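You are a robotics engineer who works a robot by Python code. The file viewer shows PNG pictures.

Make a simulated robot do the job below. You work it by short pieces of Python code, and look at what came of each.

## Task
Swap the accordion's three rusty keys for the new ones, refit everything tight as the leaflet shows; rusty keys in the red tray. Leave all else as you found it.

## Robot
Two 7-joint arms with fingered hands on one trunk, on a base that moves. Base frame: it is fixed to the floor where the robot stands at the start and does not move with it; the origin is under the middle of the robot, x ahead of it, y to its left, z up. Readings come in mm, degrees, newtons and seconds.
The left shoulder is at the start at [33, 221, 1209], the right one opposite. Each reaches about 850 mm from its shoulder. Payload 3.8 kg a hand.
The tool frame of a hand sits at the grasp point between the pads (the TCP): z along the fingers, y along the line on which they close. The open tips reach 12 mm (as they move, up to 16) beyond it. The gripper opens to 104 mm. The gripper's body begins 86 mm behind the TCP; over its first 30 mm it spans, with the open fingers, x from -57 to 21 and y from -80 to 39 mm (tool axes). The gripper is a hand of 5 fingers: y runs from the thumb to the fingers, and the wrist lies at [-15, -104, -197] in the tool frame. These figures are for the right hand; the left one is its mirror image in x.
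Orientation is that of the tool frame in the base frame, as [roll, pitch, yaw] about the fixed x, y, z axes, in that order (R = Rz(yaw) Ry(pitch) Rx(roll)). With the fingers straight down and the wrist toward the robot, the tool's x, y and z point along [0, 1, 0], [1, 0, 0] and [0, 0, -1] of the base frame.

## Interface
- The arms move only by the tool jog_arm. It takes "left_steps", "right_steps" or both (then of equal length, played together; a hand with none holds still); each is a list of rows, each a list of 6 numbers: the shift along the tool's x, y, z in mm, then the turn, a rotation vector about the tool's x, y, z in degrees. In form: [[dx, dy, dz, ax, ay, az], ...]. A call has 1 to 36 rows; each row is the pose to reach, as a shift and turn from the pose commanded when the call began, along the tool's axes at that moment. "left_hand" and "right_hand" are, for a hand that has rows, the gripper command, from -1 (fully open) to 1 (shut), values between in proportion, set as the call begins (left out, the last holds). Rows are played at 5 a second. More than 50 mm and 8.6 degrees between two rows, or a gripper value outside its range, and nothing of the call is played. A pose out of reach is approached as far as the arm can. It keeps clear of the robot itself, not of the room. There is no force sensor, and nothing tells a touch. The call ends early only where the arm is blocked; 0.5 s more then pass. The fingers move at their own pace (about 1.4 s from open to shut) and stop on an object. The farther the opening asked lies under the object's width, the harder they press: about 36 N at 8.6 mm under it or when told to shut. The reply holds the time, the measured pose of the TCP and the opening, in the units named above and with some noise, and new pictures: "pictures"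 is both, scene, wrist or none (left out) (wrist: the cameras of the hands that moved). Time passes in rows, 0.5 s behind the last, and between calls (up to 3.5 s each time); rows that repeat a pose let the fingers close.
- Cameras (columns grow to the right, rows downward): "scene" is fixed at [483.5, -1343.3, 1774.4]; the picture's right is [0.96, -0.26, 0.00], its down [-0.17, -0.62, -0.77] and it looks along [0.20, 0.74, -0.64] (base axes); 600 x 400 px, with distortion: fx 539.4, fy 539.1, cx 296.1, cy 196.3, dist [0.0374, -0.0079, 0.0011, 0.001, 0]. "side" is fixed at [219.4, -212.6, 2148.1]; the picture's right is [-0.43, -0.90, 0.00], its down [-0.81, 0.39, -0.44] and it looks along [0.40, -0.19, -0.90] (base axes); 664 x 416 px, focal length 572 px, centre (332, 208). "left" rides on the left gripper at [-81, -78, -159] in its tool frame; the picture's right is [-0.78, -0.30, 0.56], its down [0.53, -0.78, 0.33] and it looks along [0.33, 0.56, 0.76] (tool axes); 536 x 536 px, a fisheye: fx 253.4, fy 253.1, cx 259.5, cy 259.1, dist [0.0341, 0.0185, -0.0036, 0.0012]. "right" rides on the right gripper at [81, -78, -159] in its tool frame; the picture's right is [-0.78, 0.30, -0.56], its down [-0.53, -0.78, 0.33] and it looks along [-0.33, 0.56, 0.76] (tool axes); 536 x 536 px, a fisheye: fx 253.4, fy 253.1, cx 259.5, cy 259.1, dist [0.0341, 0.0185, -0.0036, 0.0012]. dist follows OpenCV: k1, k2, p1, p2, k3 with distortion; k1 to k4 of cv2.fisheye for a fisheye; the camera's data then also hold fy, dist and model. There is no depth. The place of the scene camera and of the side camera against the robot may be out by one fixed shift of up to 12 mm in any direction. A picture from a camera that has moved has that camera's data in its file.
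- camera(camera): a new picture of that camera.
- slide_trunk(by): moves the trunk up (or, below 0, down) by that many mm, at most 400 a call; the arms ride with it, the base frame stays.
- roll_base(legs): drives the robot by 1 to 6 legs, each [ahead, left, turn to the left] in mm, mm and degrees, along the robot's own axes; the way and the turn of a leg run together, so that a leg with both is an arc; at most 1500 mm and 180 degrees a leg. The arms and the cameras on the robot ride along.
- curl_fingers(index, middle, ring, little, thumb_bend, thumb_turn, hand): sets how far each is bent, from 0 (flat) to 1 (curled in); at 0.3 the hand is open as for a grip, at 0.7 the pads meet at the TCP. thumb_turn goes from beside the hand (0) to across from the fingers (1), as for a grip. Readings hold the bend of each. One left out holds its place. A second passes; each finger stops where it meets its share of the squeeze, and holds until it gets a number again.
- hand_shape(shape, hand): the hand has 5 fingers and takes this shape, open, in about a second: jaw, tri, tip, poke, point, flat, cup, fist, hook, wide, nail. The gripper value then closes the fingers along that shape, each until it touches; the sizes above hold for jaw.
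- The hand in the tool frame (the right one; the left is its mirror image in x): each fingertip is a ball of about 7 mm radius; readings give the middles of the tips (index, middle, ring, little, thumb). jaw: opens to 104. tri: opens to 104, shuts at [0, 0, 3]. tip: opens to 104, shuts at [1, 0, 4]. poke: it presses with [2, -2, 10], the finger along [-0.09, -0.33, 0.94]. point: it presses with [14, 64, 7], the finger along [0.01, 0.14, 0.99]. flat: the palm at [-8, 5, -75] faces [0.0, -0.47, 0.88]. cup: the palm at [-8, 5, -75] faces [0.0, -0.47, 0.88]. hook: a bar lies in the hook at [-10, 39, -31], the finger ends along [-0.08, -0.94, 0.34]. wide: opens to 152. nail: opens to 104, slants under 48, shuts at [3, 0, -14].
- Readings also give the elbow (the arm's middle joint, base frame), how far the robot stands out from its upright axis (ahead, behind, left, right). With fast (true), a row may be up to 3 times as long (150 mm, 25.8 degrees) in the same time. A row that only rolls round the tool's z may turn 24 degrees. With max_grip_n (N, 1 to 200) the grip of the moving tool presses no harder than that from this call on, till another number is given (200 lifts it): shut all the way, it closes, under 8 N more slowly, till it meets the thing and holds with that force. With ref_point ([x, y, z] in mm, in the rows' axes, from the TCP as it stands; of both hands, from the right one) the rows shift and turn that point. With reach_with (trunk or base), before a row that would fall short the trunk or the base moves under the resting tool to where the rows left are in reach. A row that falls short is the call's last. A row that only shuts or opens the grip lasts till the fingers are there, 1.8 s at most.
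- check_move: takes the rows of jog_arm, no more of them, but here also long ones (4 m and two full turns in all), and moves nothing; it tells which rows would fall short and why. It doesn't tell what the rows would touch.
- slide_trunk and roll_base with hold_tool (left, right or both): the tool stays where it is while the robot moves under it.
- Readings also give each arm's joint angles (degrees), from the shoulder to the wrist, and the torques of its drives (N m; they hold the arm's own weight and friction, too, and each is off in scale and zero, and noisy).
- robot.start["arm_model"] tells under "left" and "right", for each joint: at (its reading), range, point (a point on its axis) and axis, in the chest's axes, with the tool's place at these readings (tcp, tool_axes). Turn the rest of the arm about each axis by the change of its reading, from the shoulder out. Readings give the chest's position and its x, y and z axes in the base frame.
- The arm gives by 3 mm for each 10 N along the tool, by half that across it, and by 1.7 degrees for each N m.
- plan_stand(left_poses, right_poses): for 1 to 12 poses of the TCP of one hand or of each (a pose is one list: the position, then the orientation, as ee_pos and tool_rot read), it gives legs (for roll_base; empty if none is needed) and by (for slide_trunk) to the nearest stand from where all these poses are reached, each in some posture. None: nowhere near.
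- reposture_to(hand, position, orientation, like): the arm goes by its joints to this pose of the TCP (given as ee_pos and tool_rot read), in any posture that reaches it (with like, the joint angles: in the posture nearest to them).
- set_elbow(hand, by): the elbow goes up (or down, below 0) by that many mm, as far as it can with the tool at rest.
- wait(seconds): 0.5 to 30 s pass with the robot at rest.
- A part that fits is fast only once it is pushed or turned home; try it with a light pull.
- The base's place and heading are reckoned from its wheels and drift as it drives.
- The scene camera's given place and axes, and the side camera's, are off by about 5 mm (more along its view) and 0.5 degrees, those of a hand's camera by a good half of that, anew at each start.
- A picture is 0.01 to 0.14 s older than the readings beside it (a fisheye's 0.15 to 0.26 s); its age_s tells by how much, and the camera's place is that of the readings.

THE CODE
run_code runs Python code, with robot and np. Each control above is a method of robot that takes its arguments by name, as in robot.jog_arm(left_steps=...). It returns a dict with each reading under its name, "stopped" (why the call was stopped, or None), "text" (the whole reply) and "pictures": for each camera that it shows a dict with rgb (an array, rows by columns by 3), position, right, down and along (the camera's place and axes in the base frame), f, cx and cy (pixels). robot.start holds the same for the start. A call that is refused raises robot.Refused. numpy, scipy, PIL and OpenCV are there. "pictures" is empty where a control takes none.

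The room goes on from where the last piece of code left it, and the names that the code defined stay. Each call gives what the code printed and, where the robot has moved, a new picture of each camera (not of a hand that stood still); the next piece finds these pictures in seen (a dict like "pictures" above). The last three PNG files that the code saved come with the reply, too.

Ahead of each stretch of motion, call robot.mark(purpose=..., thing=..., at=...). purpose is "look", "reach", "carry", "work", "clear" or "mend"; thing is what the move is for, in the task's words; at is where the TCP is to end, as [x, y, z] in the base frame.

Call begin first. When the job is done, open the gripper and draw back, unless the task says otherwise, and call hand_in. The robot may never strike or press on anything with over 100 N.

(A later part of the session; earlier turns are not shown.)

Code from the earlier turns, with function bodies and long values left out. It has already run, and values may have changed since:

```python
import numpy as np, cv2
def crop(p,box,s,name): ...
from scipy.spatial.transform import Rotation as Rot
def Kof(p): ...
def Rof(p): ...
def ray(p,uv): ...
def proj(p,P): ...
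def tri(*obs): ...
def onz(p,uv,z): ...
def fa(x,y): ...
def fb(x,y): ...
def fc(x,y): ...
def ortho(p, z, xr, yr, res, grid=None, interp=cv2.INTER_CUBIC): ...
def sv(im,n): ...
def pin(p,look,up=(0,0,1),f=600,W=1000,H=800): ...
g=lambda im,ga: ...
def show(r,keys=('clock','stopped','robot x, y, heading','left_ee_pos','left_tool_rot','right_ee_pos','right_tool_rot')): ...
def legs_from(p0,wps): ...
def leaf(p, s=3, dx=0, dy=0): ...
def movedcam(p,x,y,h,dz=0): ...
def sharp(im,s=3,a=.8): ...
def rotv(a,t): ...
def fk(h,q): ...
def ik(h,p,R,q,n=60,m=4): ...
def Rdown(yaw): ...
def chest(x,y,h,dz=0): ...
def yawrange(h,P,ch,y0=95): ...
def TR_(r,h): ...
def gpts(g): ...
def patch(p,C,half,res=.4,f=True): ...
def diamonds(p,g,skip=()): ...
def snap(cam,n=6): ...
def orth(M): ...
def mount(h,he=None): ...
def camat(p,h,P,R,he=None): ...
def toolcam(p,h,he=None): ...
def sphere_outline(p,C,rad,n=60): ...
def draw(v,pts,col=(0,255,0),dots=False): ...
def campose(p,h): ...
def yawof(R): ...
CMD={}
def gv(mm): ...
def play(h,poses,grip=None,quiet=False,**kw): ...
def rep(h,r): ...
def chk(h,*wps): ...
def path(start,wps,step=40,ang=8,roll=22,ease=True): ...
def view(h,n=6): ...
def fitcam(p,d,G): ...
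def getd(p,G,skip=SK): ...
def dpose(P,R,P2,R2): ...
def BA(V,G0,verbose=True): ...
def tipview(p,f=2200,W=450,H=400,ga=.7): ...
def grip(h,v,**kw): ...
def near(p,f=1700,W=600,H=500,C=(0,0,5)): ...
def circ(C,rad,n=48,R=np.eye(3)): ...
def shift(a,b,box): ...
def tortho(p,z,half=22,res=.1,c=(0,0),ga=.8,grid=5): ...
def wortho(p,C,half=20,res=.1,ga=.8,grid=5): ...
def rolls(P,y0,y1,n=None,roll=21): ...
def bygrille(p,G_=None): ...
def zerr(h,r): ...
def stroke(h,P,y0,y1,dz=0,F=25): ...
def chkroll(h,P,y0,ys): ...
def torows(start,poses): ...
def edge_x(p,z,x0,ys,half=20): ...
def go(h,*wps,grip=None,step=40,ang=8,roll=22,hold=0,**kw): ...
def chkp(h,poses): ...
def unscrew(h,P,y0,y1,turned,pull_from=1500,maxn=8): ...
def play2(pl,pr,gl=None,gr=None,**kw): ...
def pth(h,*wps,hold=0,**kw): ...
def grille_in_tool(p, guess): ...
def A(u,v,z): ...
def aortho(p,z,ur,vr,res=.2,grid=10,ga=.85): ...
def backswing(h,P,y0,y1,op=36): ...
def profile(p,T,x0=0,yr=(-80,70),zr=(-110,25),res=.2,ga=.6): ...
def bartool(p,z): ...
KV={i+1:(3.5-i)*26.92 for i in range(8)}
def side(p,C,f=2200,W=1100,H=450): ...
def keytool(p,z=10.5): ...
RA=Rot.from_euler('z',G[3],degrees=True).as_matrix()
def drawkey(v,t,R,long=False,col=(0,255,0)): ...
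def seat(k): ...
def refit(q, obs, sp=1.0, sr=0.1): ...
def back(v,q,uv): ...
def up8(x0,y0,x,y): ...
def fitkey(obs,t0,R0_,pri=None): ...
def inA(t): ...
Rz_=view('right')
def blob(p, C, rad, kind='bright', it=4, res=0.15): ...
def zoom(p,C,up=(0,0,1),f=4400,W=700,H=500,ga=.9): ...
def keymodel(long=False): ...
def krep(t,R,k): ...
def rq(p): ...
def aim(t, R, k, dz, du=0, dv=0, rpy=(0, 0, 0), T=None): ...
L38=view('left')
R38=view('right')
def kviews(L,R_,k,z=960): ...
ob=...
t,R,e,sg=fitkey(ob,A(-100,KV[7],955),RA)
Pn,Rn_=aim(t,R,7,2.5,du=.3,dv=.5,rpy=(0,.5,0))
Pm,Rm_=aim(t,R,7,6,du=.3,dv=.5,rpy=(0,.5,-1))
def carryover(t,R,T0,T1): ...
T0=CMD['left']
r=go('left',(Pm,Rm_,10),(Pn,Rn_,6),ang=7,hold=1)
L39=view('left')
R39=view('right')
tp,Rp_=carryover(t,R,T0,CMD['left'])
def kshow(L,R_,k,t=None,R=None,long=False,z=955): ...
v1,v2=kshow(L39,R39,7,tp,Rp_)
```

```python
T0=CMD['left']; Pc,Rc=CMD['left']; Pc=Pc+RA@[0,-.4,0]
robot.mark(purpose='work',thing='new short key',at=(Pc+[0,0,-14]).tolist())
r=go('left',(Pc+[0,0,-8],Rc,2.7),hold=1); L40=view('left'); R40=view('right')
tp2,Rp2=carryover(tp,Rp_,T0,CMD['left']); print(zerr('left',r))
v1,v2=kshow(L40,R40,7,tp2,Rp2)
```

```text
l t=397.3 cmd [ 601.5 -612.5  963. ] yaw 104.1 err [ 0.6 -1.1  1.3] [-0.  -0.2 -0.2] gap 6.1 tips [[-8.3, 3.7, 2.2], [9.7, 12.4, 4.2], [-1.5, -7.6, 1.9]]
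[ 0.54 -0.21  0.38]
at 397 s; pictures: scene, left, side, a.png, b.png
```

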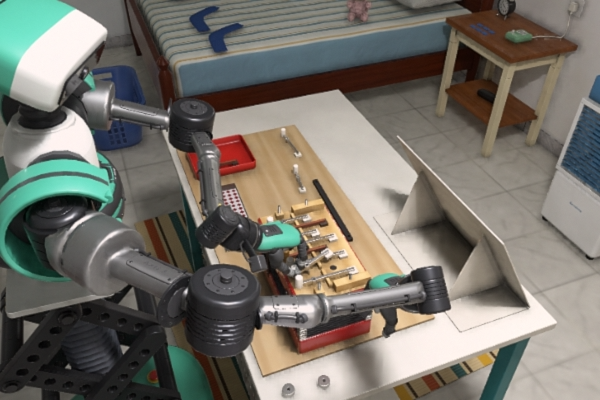

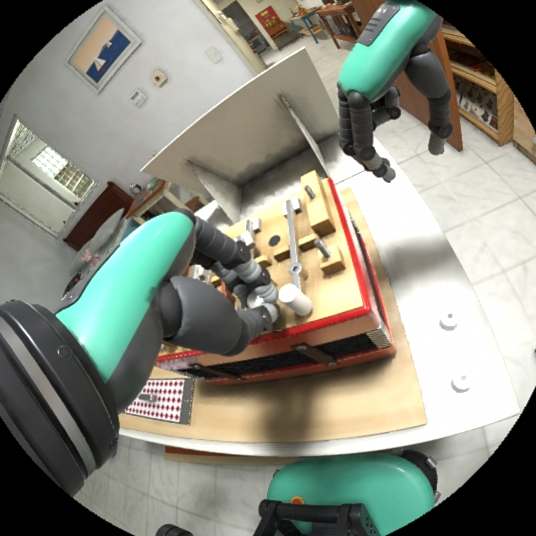

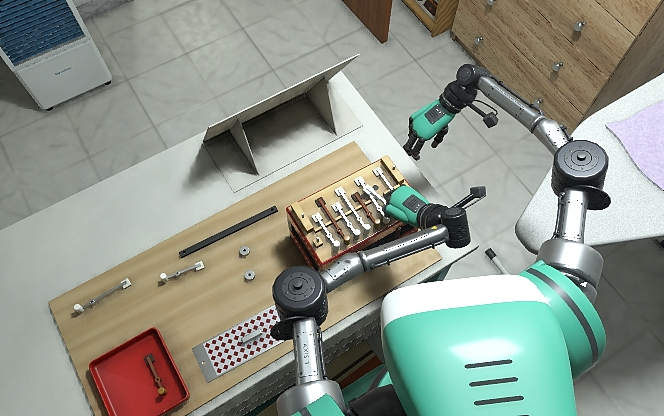

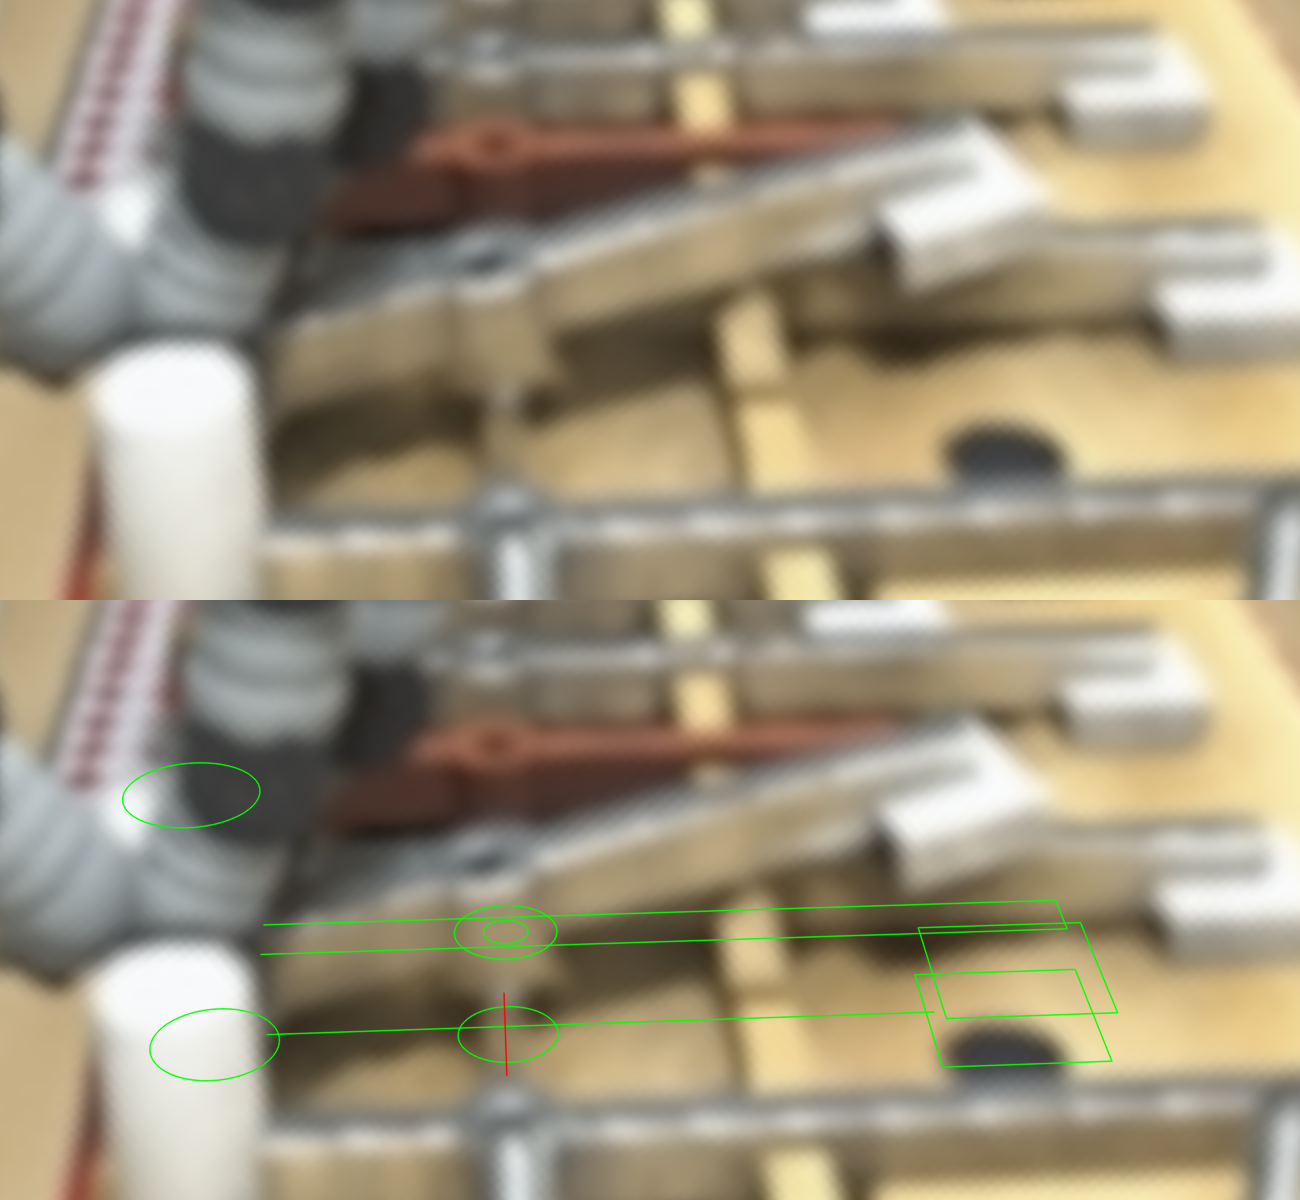

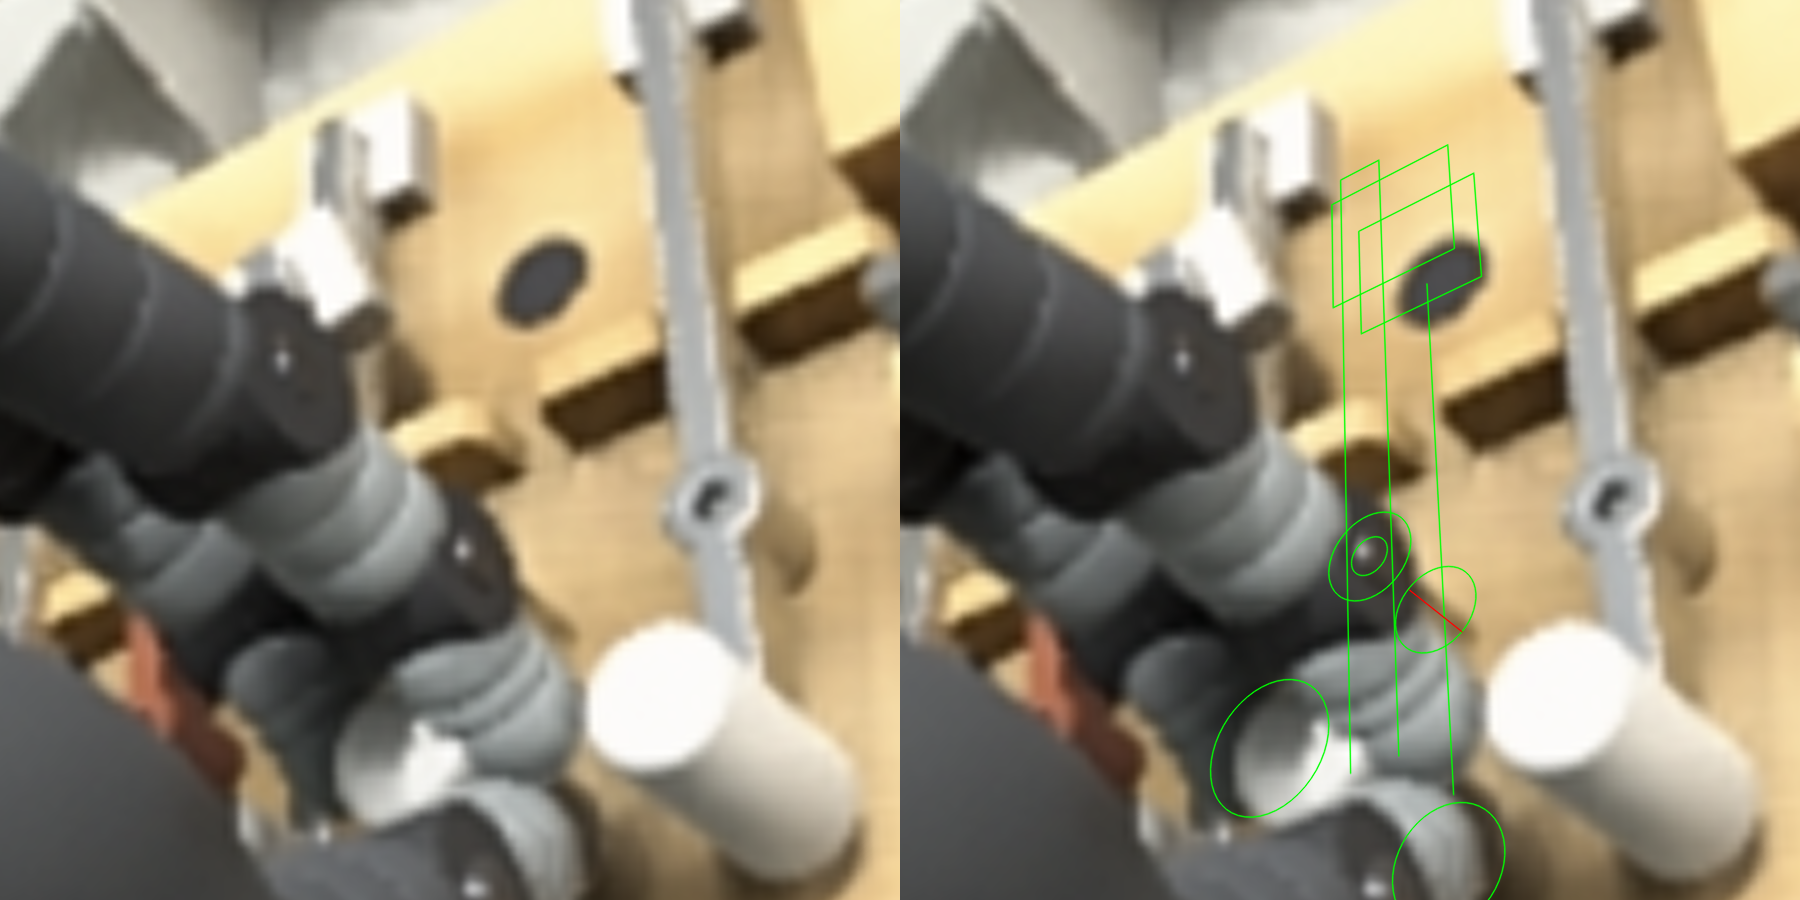

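```python
ob=[(v1,(32,0,13.2),(487,261),4),(v1,(78.7,-9.3,6.3),(908,255),6),(v1,(97.3,-9.3,6.3),(1043,195),6),(v1,(78.7,-9.3,0),(908,290),8),(v1,(32,-5.5,0),(515,392),10),(v2,(97.3,-9.3,6.3),(328,205),5),(v2,(78.7,-9.3,6.3),(372,300),5),(v2,(0,0,31),(400,755),6)]
t,R,e,sg=fitkey(ob,A(-100,KV[7],945),RA,pri=(4,40,40)); krep(t,R,7);print(e,sg)
Pc,Rc=CMD['left']
Rn_=Rot.from_euler('z',-13,degrees=True).as_matrix()@Rc
robot.mark(purpose='mend',thing='new short key',at=(Pc+[0,2,14]).tolist())
r=go('left',(Pc+[0,1,12],Rc,6),(Pc+[0,3.5,13],Rn_,6),ang=7,hold=2,max_grip_n=14); L41=view('left'); R41=view('right')
v1,v2=kshow(L41,R41,7)
```

```text
origin [-99.03 -67.96 939.13] rpy [ 3.44 -5.38 17.89] hole-pin [-0.72  9.13 -1.87] pad [-15.66  26.25  14.38]
[-0.87  1.42 -0.44 -1.3   1.2   1.47 -0.29  0.27 -0.28 -0.27 -0.43  0.27 -0.96 -0.98 -0.6  -0.48] [0.38 1.65 0.71 2.76 0.46 0.76]
l t=399.0 cmd [ 601.5 -609.   976. ] yaw 91.1 err [ 1.  -0.2  0.3] [ 0.2 -0.1  0.1] gap 5.4 tips [[-8.6, 7.6, 3.0], [8.8, 10.5, 3.8], [-0.9, -10.3, 2.4]]
at 399 s; pictures: scene, left, side, a.png, b.png
```

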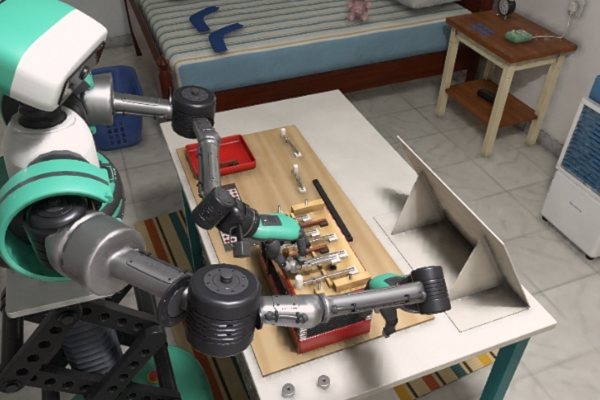

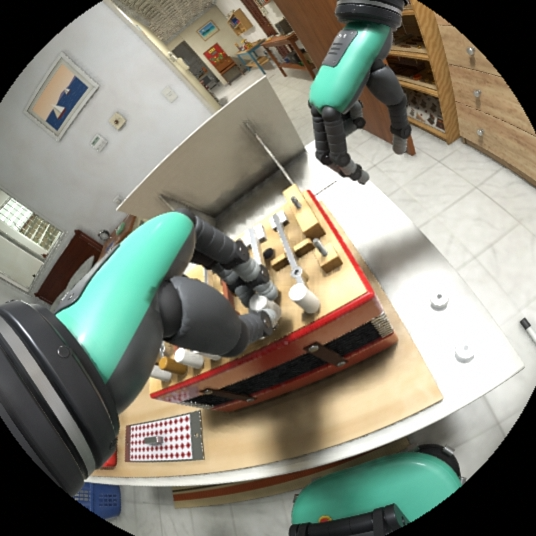

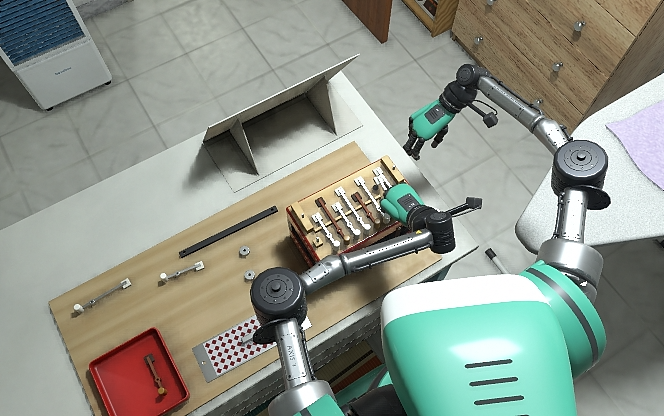

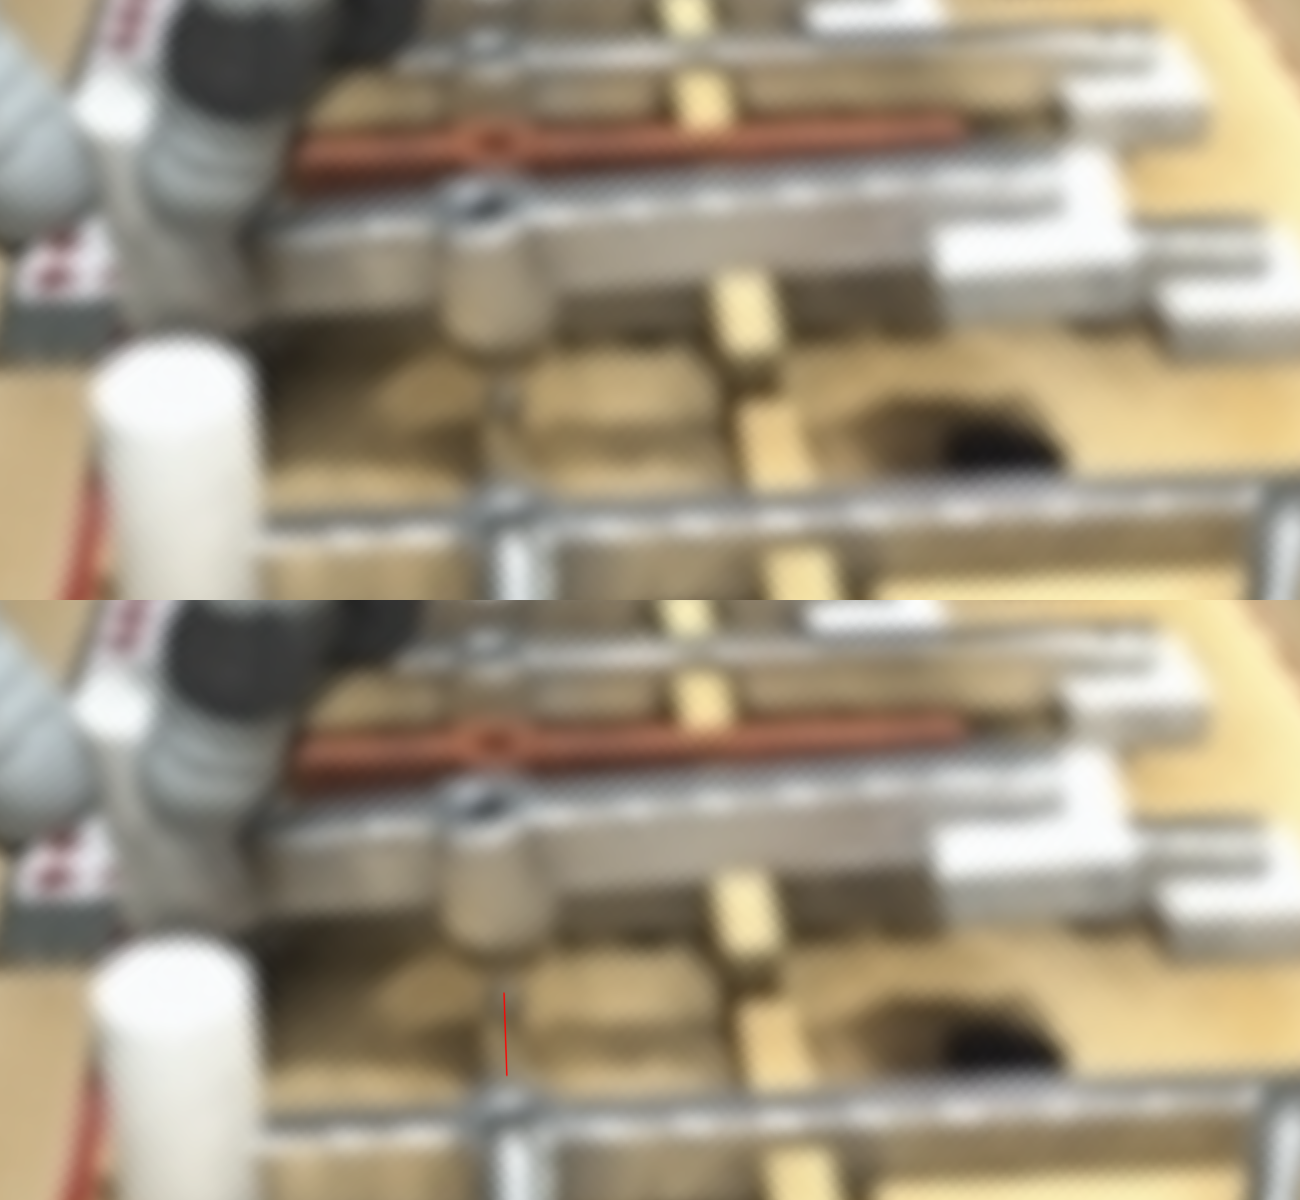

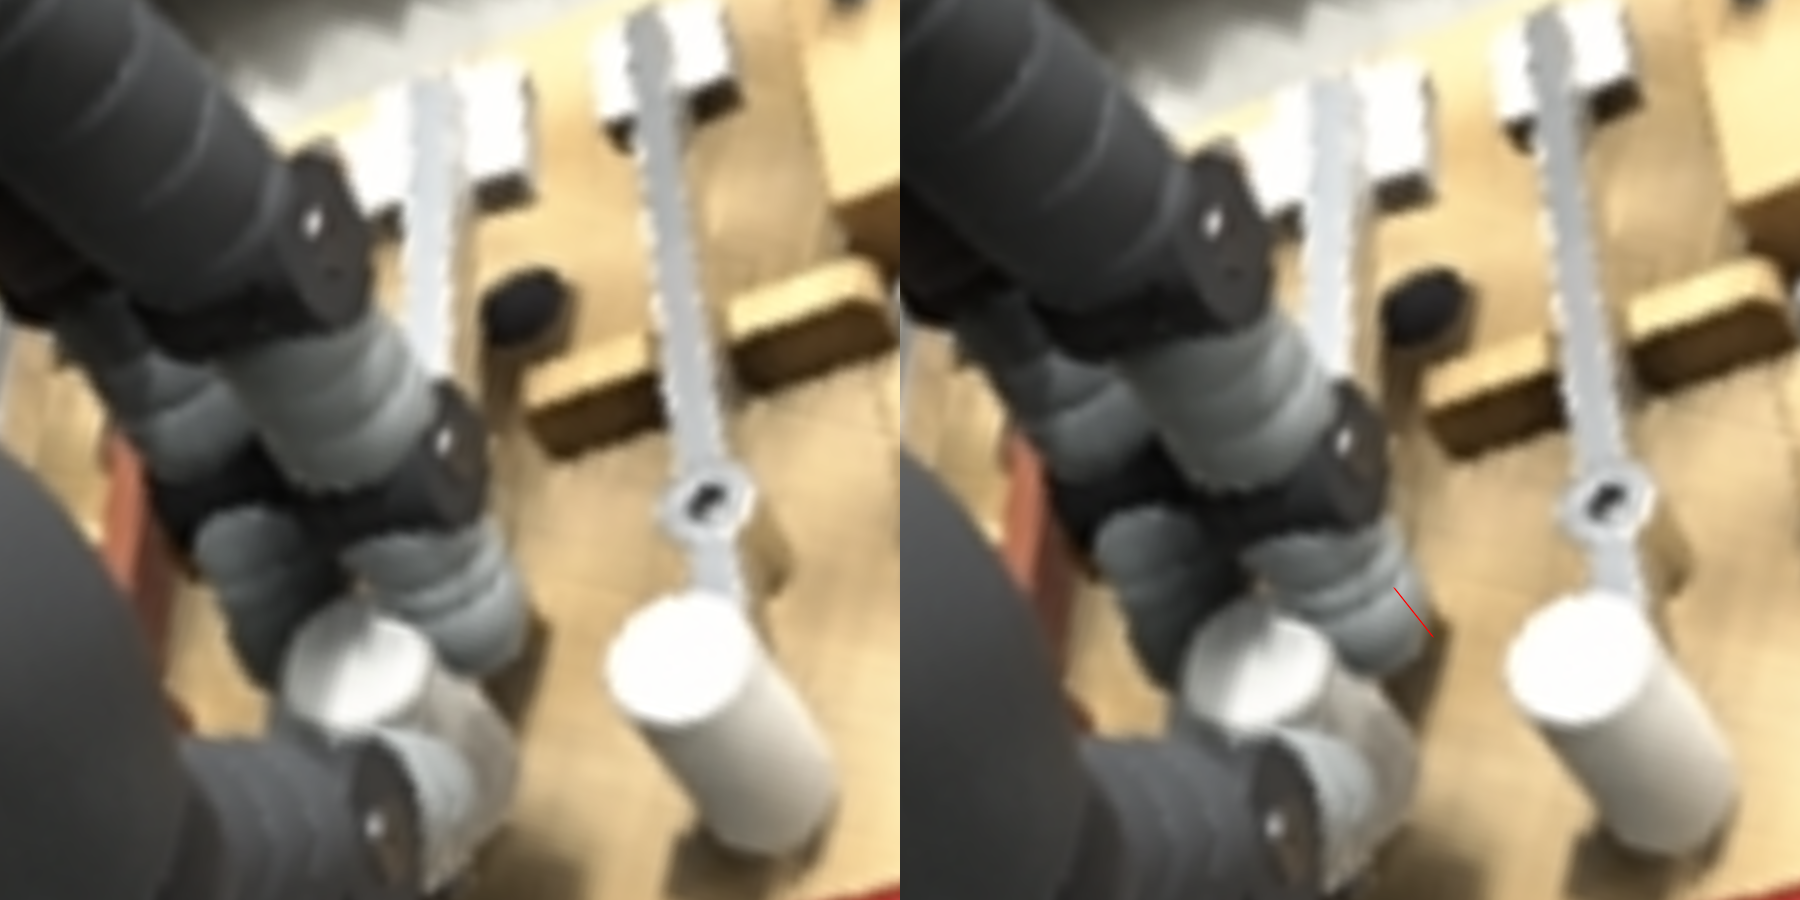

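```python
ob=[(v1,(32,0,13.2),(485,207),4),(v1,(78.7,-9.3,6.3),(940,273),6),(v1,(97.3,-9.3,6.3),(1137,258),6),(v1,(78.7,-9.3,0),(944,320),7),(v1,(32,-5.5,0),(497,356),6),(v2,(92.5,0,13.2),(433,82),4),(v2,(97.3,-9.3,6.3),(523,60),5),(v2,(78.7,-9.3,6.3),(523,170),4),(v2,(78.7,-9.3,0),(533,197),5),(v2,(0,0,31),(358,668),4),(v2,(0,0,0),(458,768),5)]
t,R,e,sg=fitkey(ob,A(-100,KV[7],950),RA); krep(t,R,7);print(e,sg)
v1,v2=kshow(L41,R41,7,t,R)
```

```text
origin [-99.76 -66.22 951.65] rpy [ 6.96 -6.17 -4.73] hole-pin [-0.05 -1.54 11.09] pad [-12.57  -6.14  28.1 ]
[-0.73  1.38  1.12  1.2  -0.78  0.98  0.72  1.26  0.2  -1.82 -0.76 -3.56 -1.21 -0.03 -0.98 -0.23  0.3   0.8  -0.87 -1.79  1.24  4.76] [0.28 0.54 0.44 1.11 0.35 0.32]
at 399 s; pictures: a.png, b.png
```

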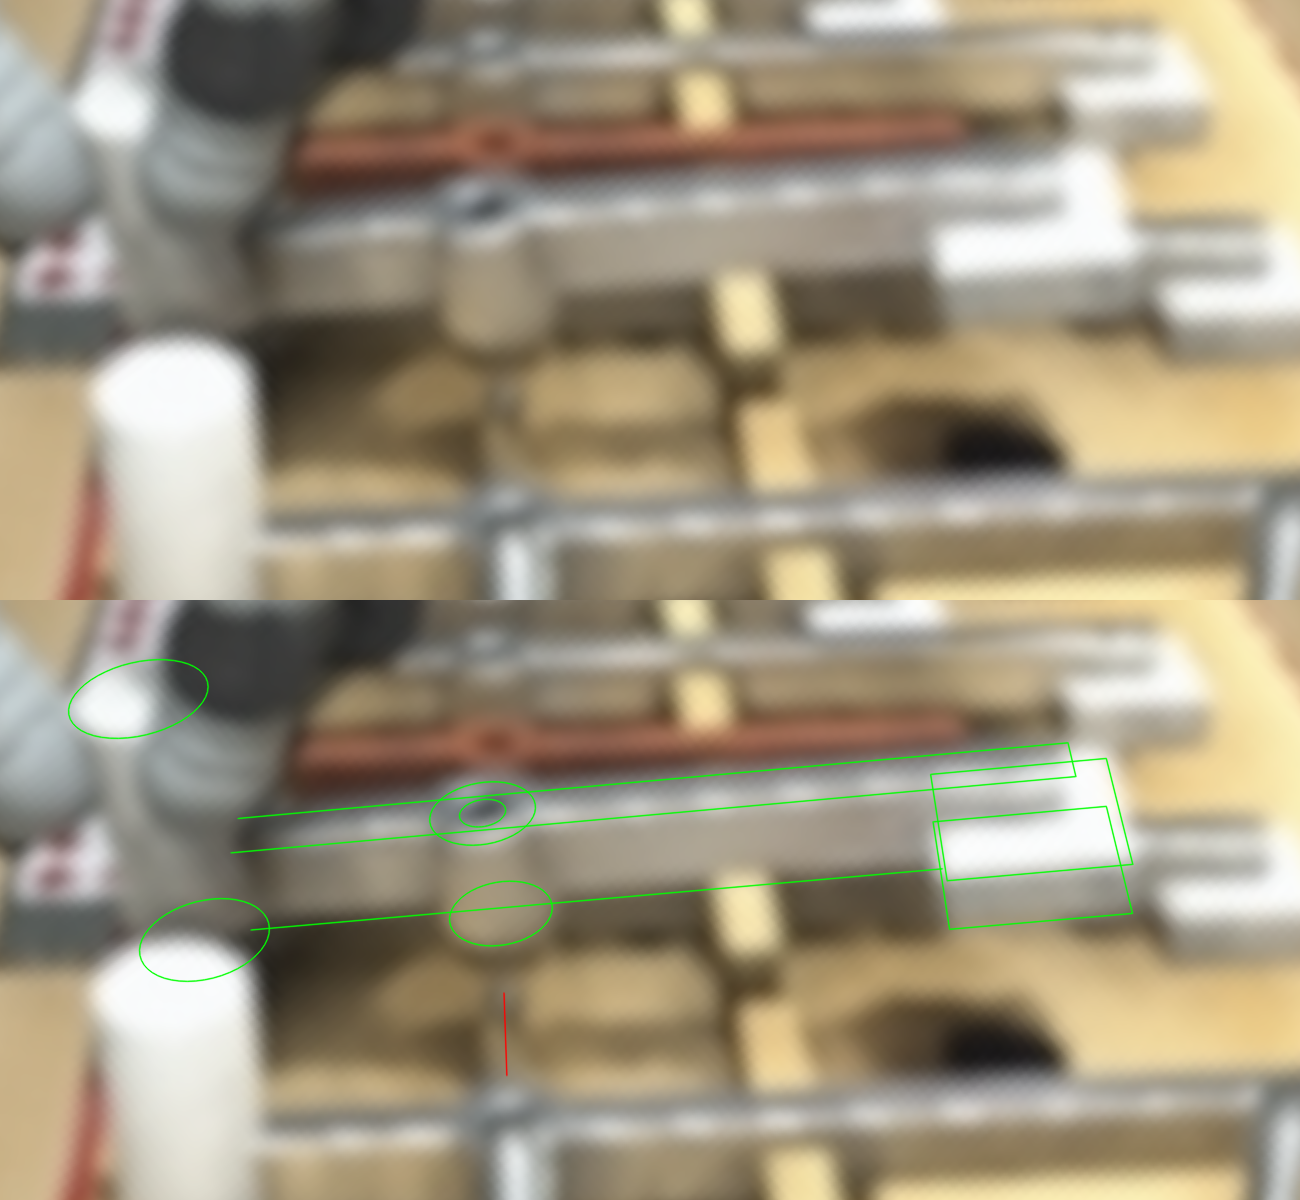

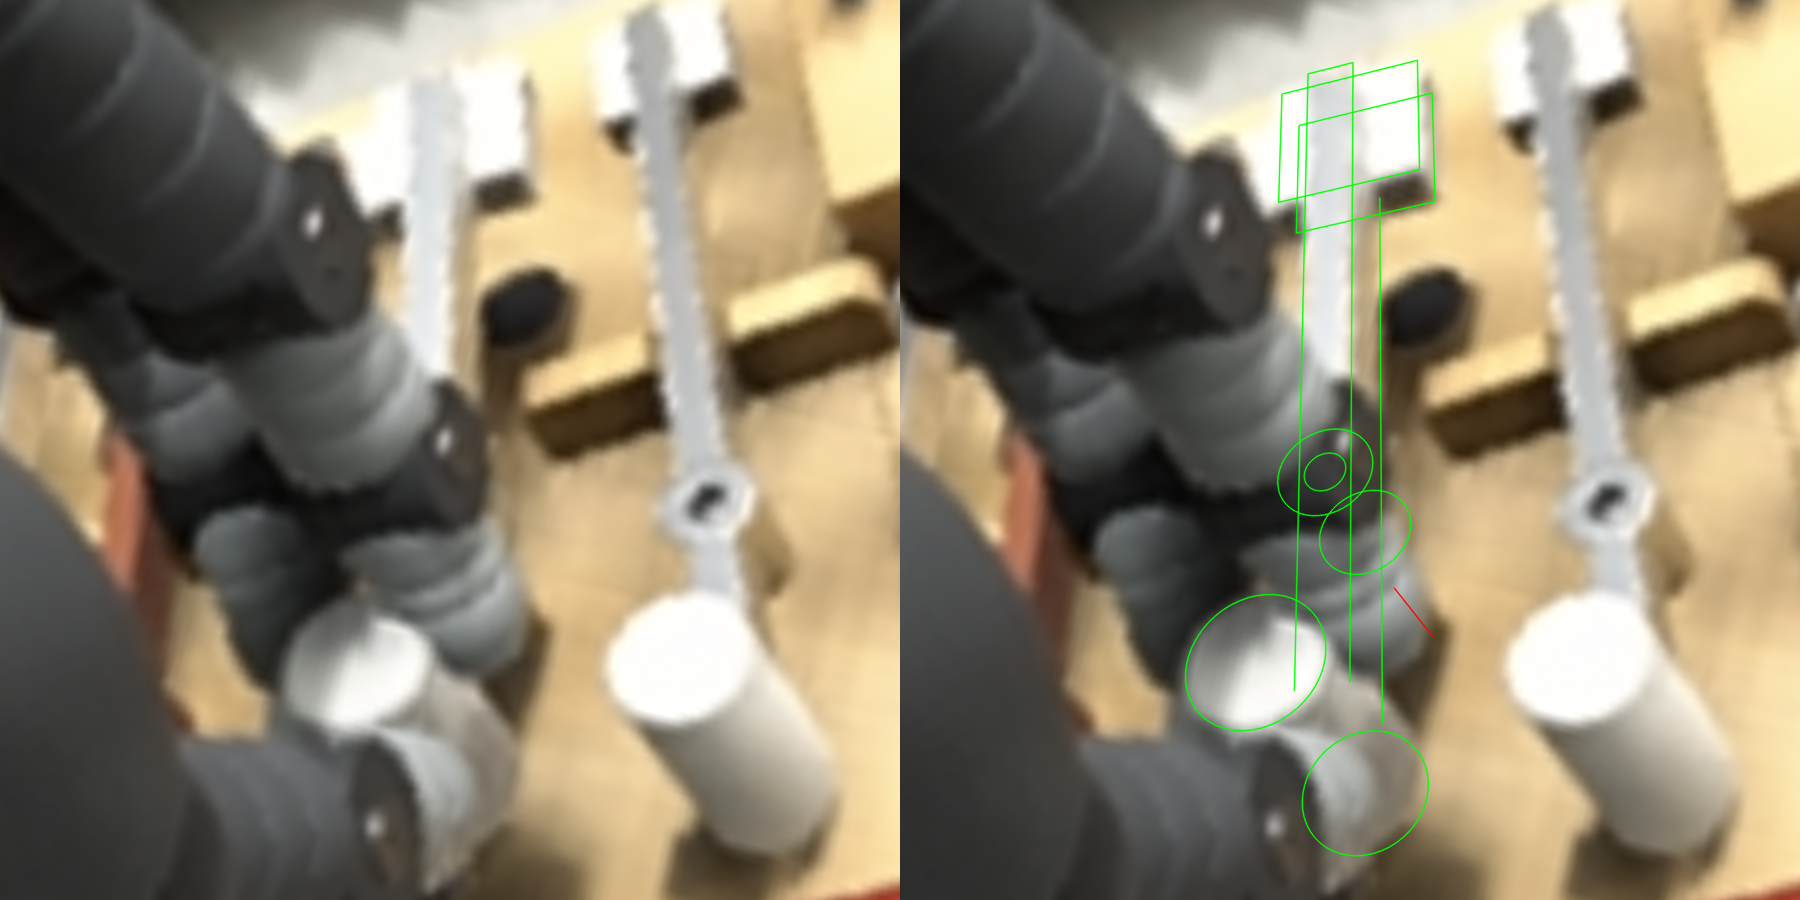

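```python
import inspect
krep(t,R,7)
L42=view('left'); R42=view('right')
v1,v2=kshow(L42,R42,7,t,R)
print(L42['tips'], L42['read'])
```

```text
origin [-99.76 -66.22 951.65] rpy [ 6.96 -6.17 -4.73] hole-pin [-0.05 -1.54 11.09] pad [-12.57  -6.14  28.1 ]
[[ -8.6   7.6   3. ]
 [  8.8  10.5   3.8]
 [ 25.6  -5.3 -65.1]
 [ 37.   -5.6 -71. ]
 [ -0.9 -10.3   2.4]] (array([ 602.5, -609.2,  976.3]), array([[-0.02,  0.98,  0.21],
       [ 1.  ,  0.03, -0.04],
       [-0.04,  0.21, -0.98]]))
at 399 s; pictures: a.png, b.png
```

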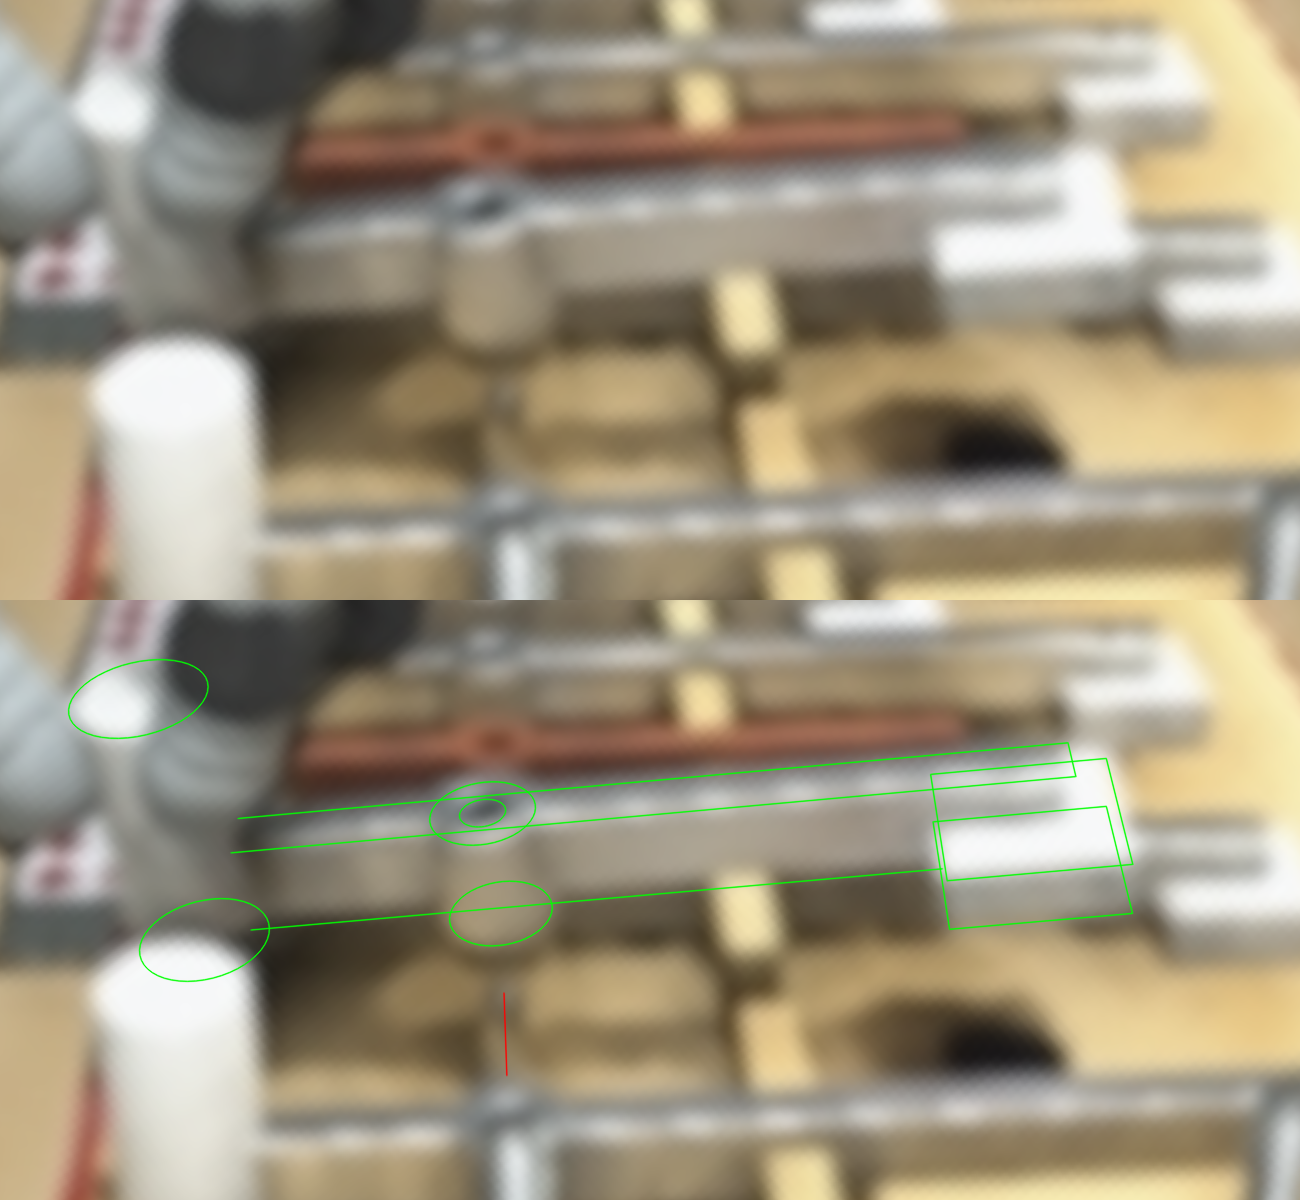

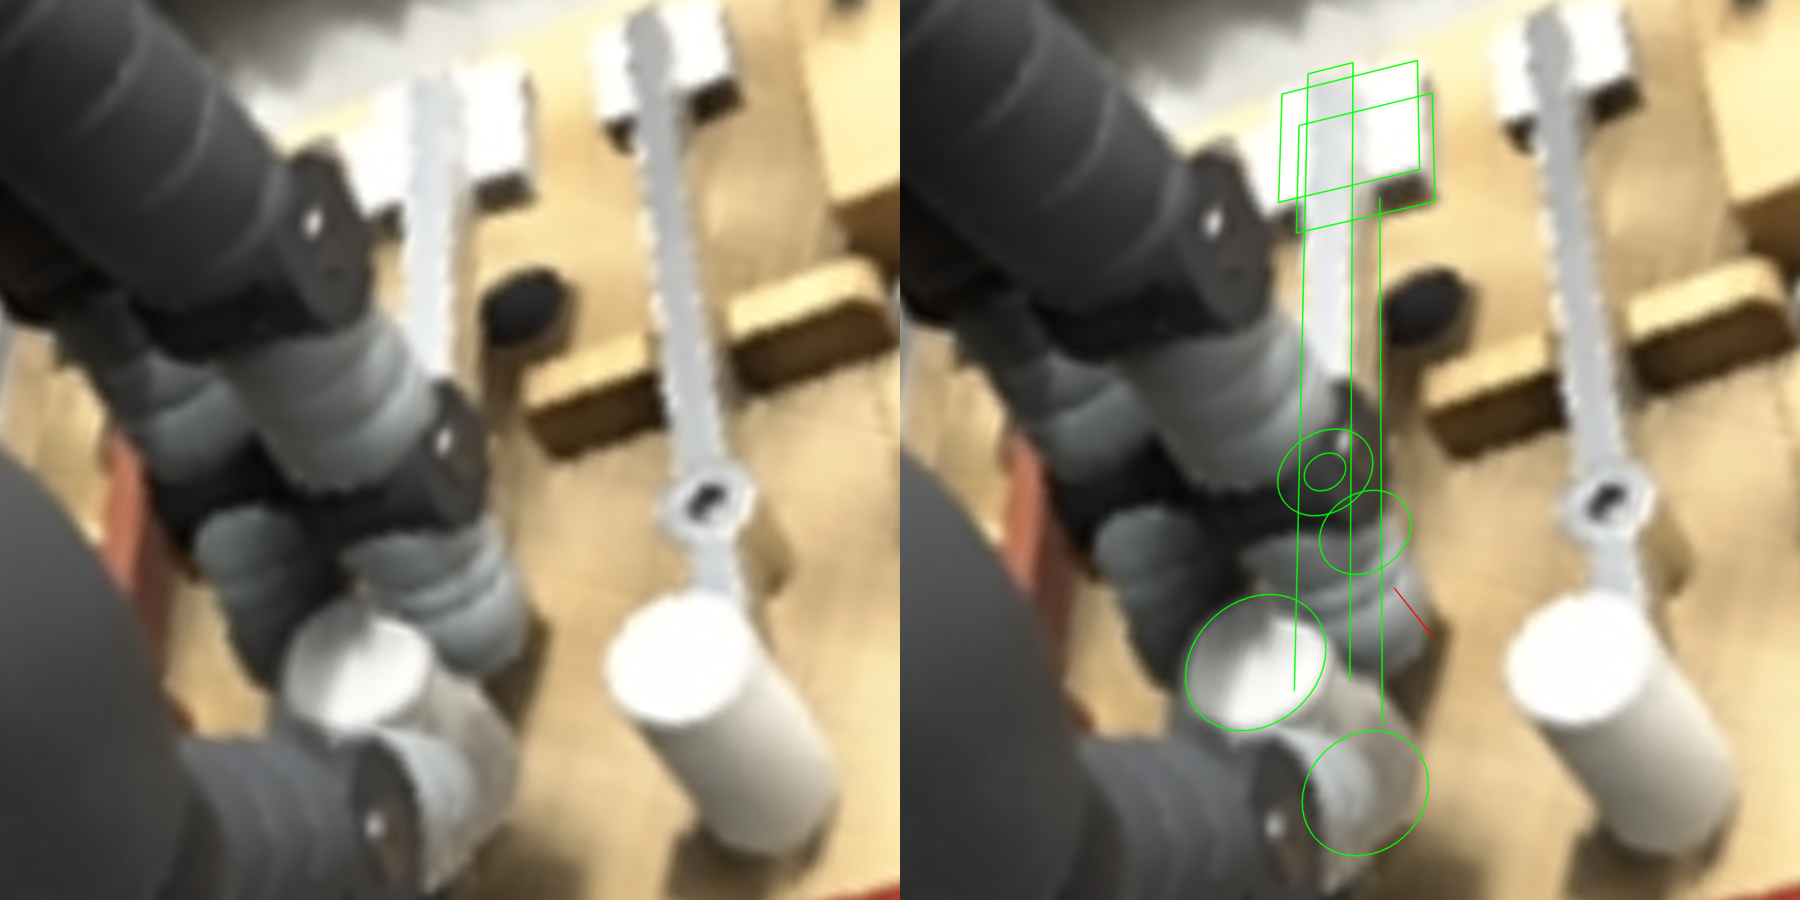

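```python
T0=CMD['left']
P1,R1=aim(t,R,7,3.0,rpy=(1.5,-1,0))
print(P1,Rot.from_matrix(R1).as_euler('xyz',degrees=True))
robot.mark(purpose='carry',thing='new short key',at=[float(x) for x in P1])
r=go('left',(P1,R1),step=4,ang=2.5,hold=2)
t,R=carryover(t,R,T0,CMD['left']); krep(t,R,7)
L43=view('left'); R43=view('right')
v1,v2=kshow(L43,R43,7,t,R)
print(L43['tips'], L43['read'])
```

```text
[ 603.71 -608.04  971.42] [173.82   7.76  95.97]
l t=400.5 cmd [ 603.7 -608.   971.4] yaw 96.0 err [-0.1  0.7  0.5] [ 0.2 -0.1  0. ] gap 5.3 tips [[-7.5, 6.2, 4.2], [8.2, 10.5, 3.3], [-0.9, -10.3, 2.4]]
origin [-100.    -67.3   946.44] rpy [ 1.5 -1.  -0. ] hole-pin [-0.  0.  3.] pad [-12.01   0.    14.98]
[[ -7.5   6.2   4.2]
 [  8.2  10.5   3.3]
 [ 25.6  -5.3 -65.1]
 [ 37.   -5.6 -71. ]
 [ -0.9 -10.3   2.4]] (array([ 603.6, -607.3,  971.9]), array([[-0.1 ,  0.99,  0.12],
       [ 0.99,  0.12, -0.12],
       [-0.13,  0.11, -0.99]]))
at 401 s; pictures: scene, left, side, a.png, b.png
```

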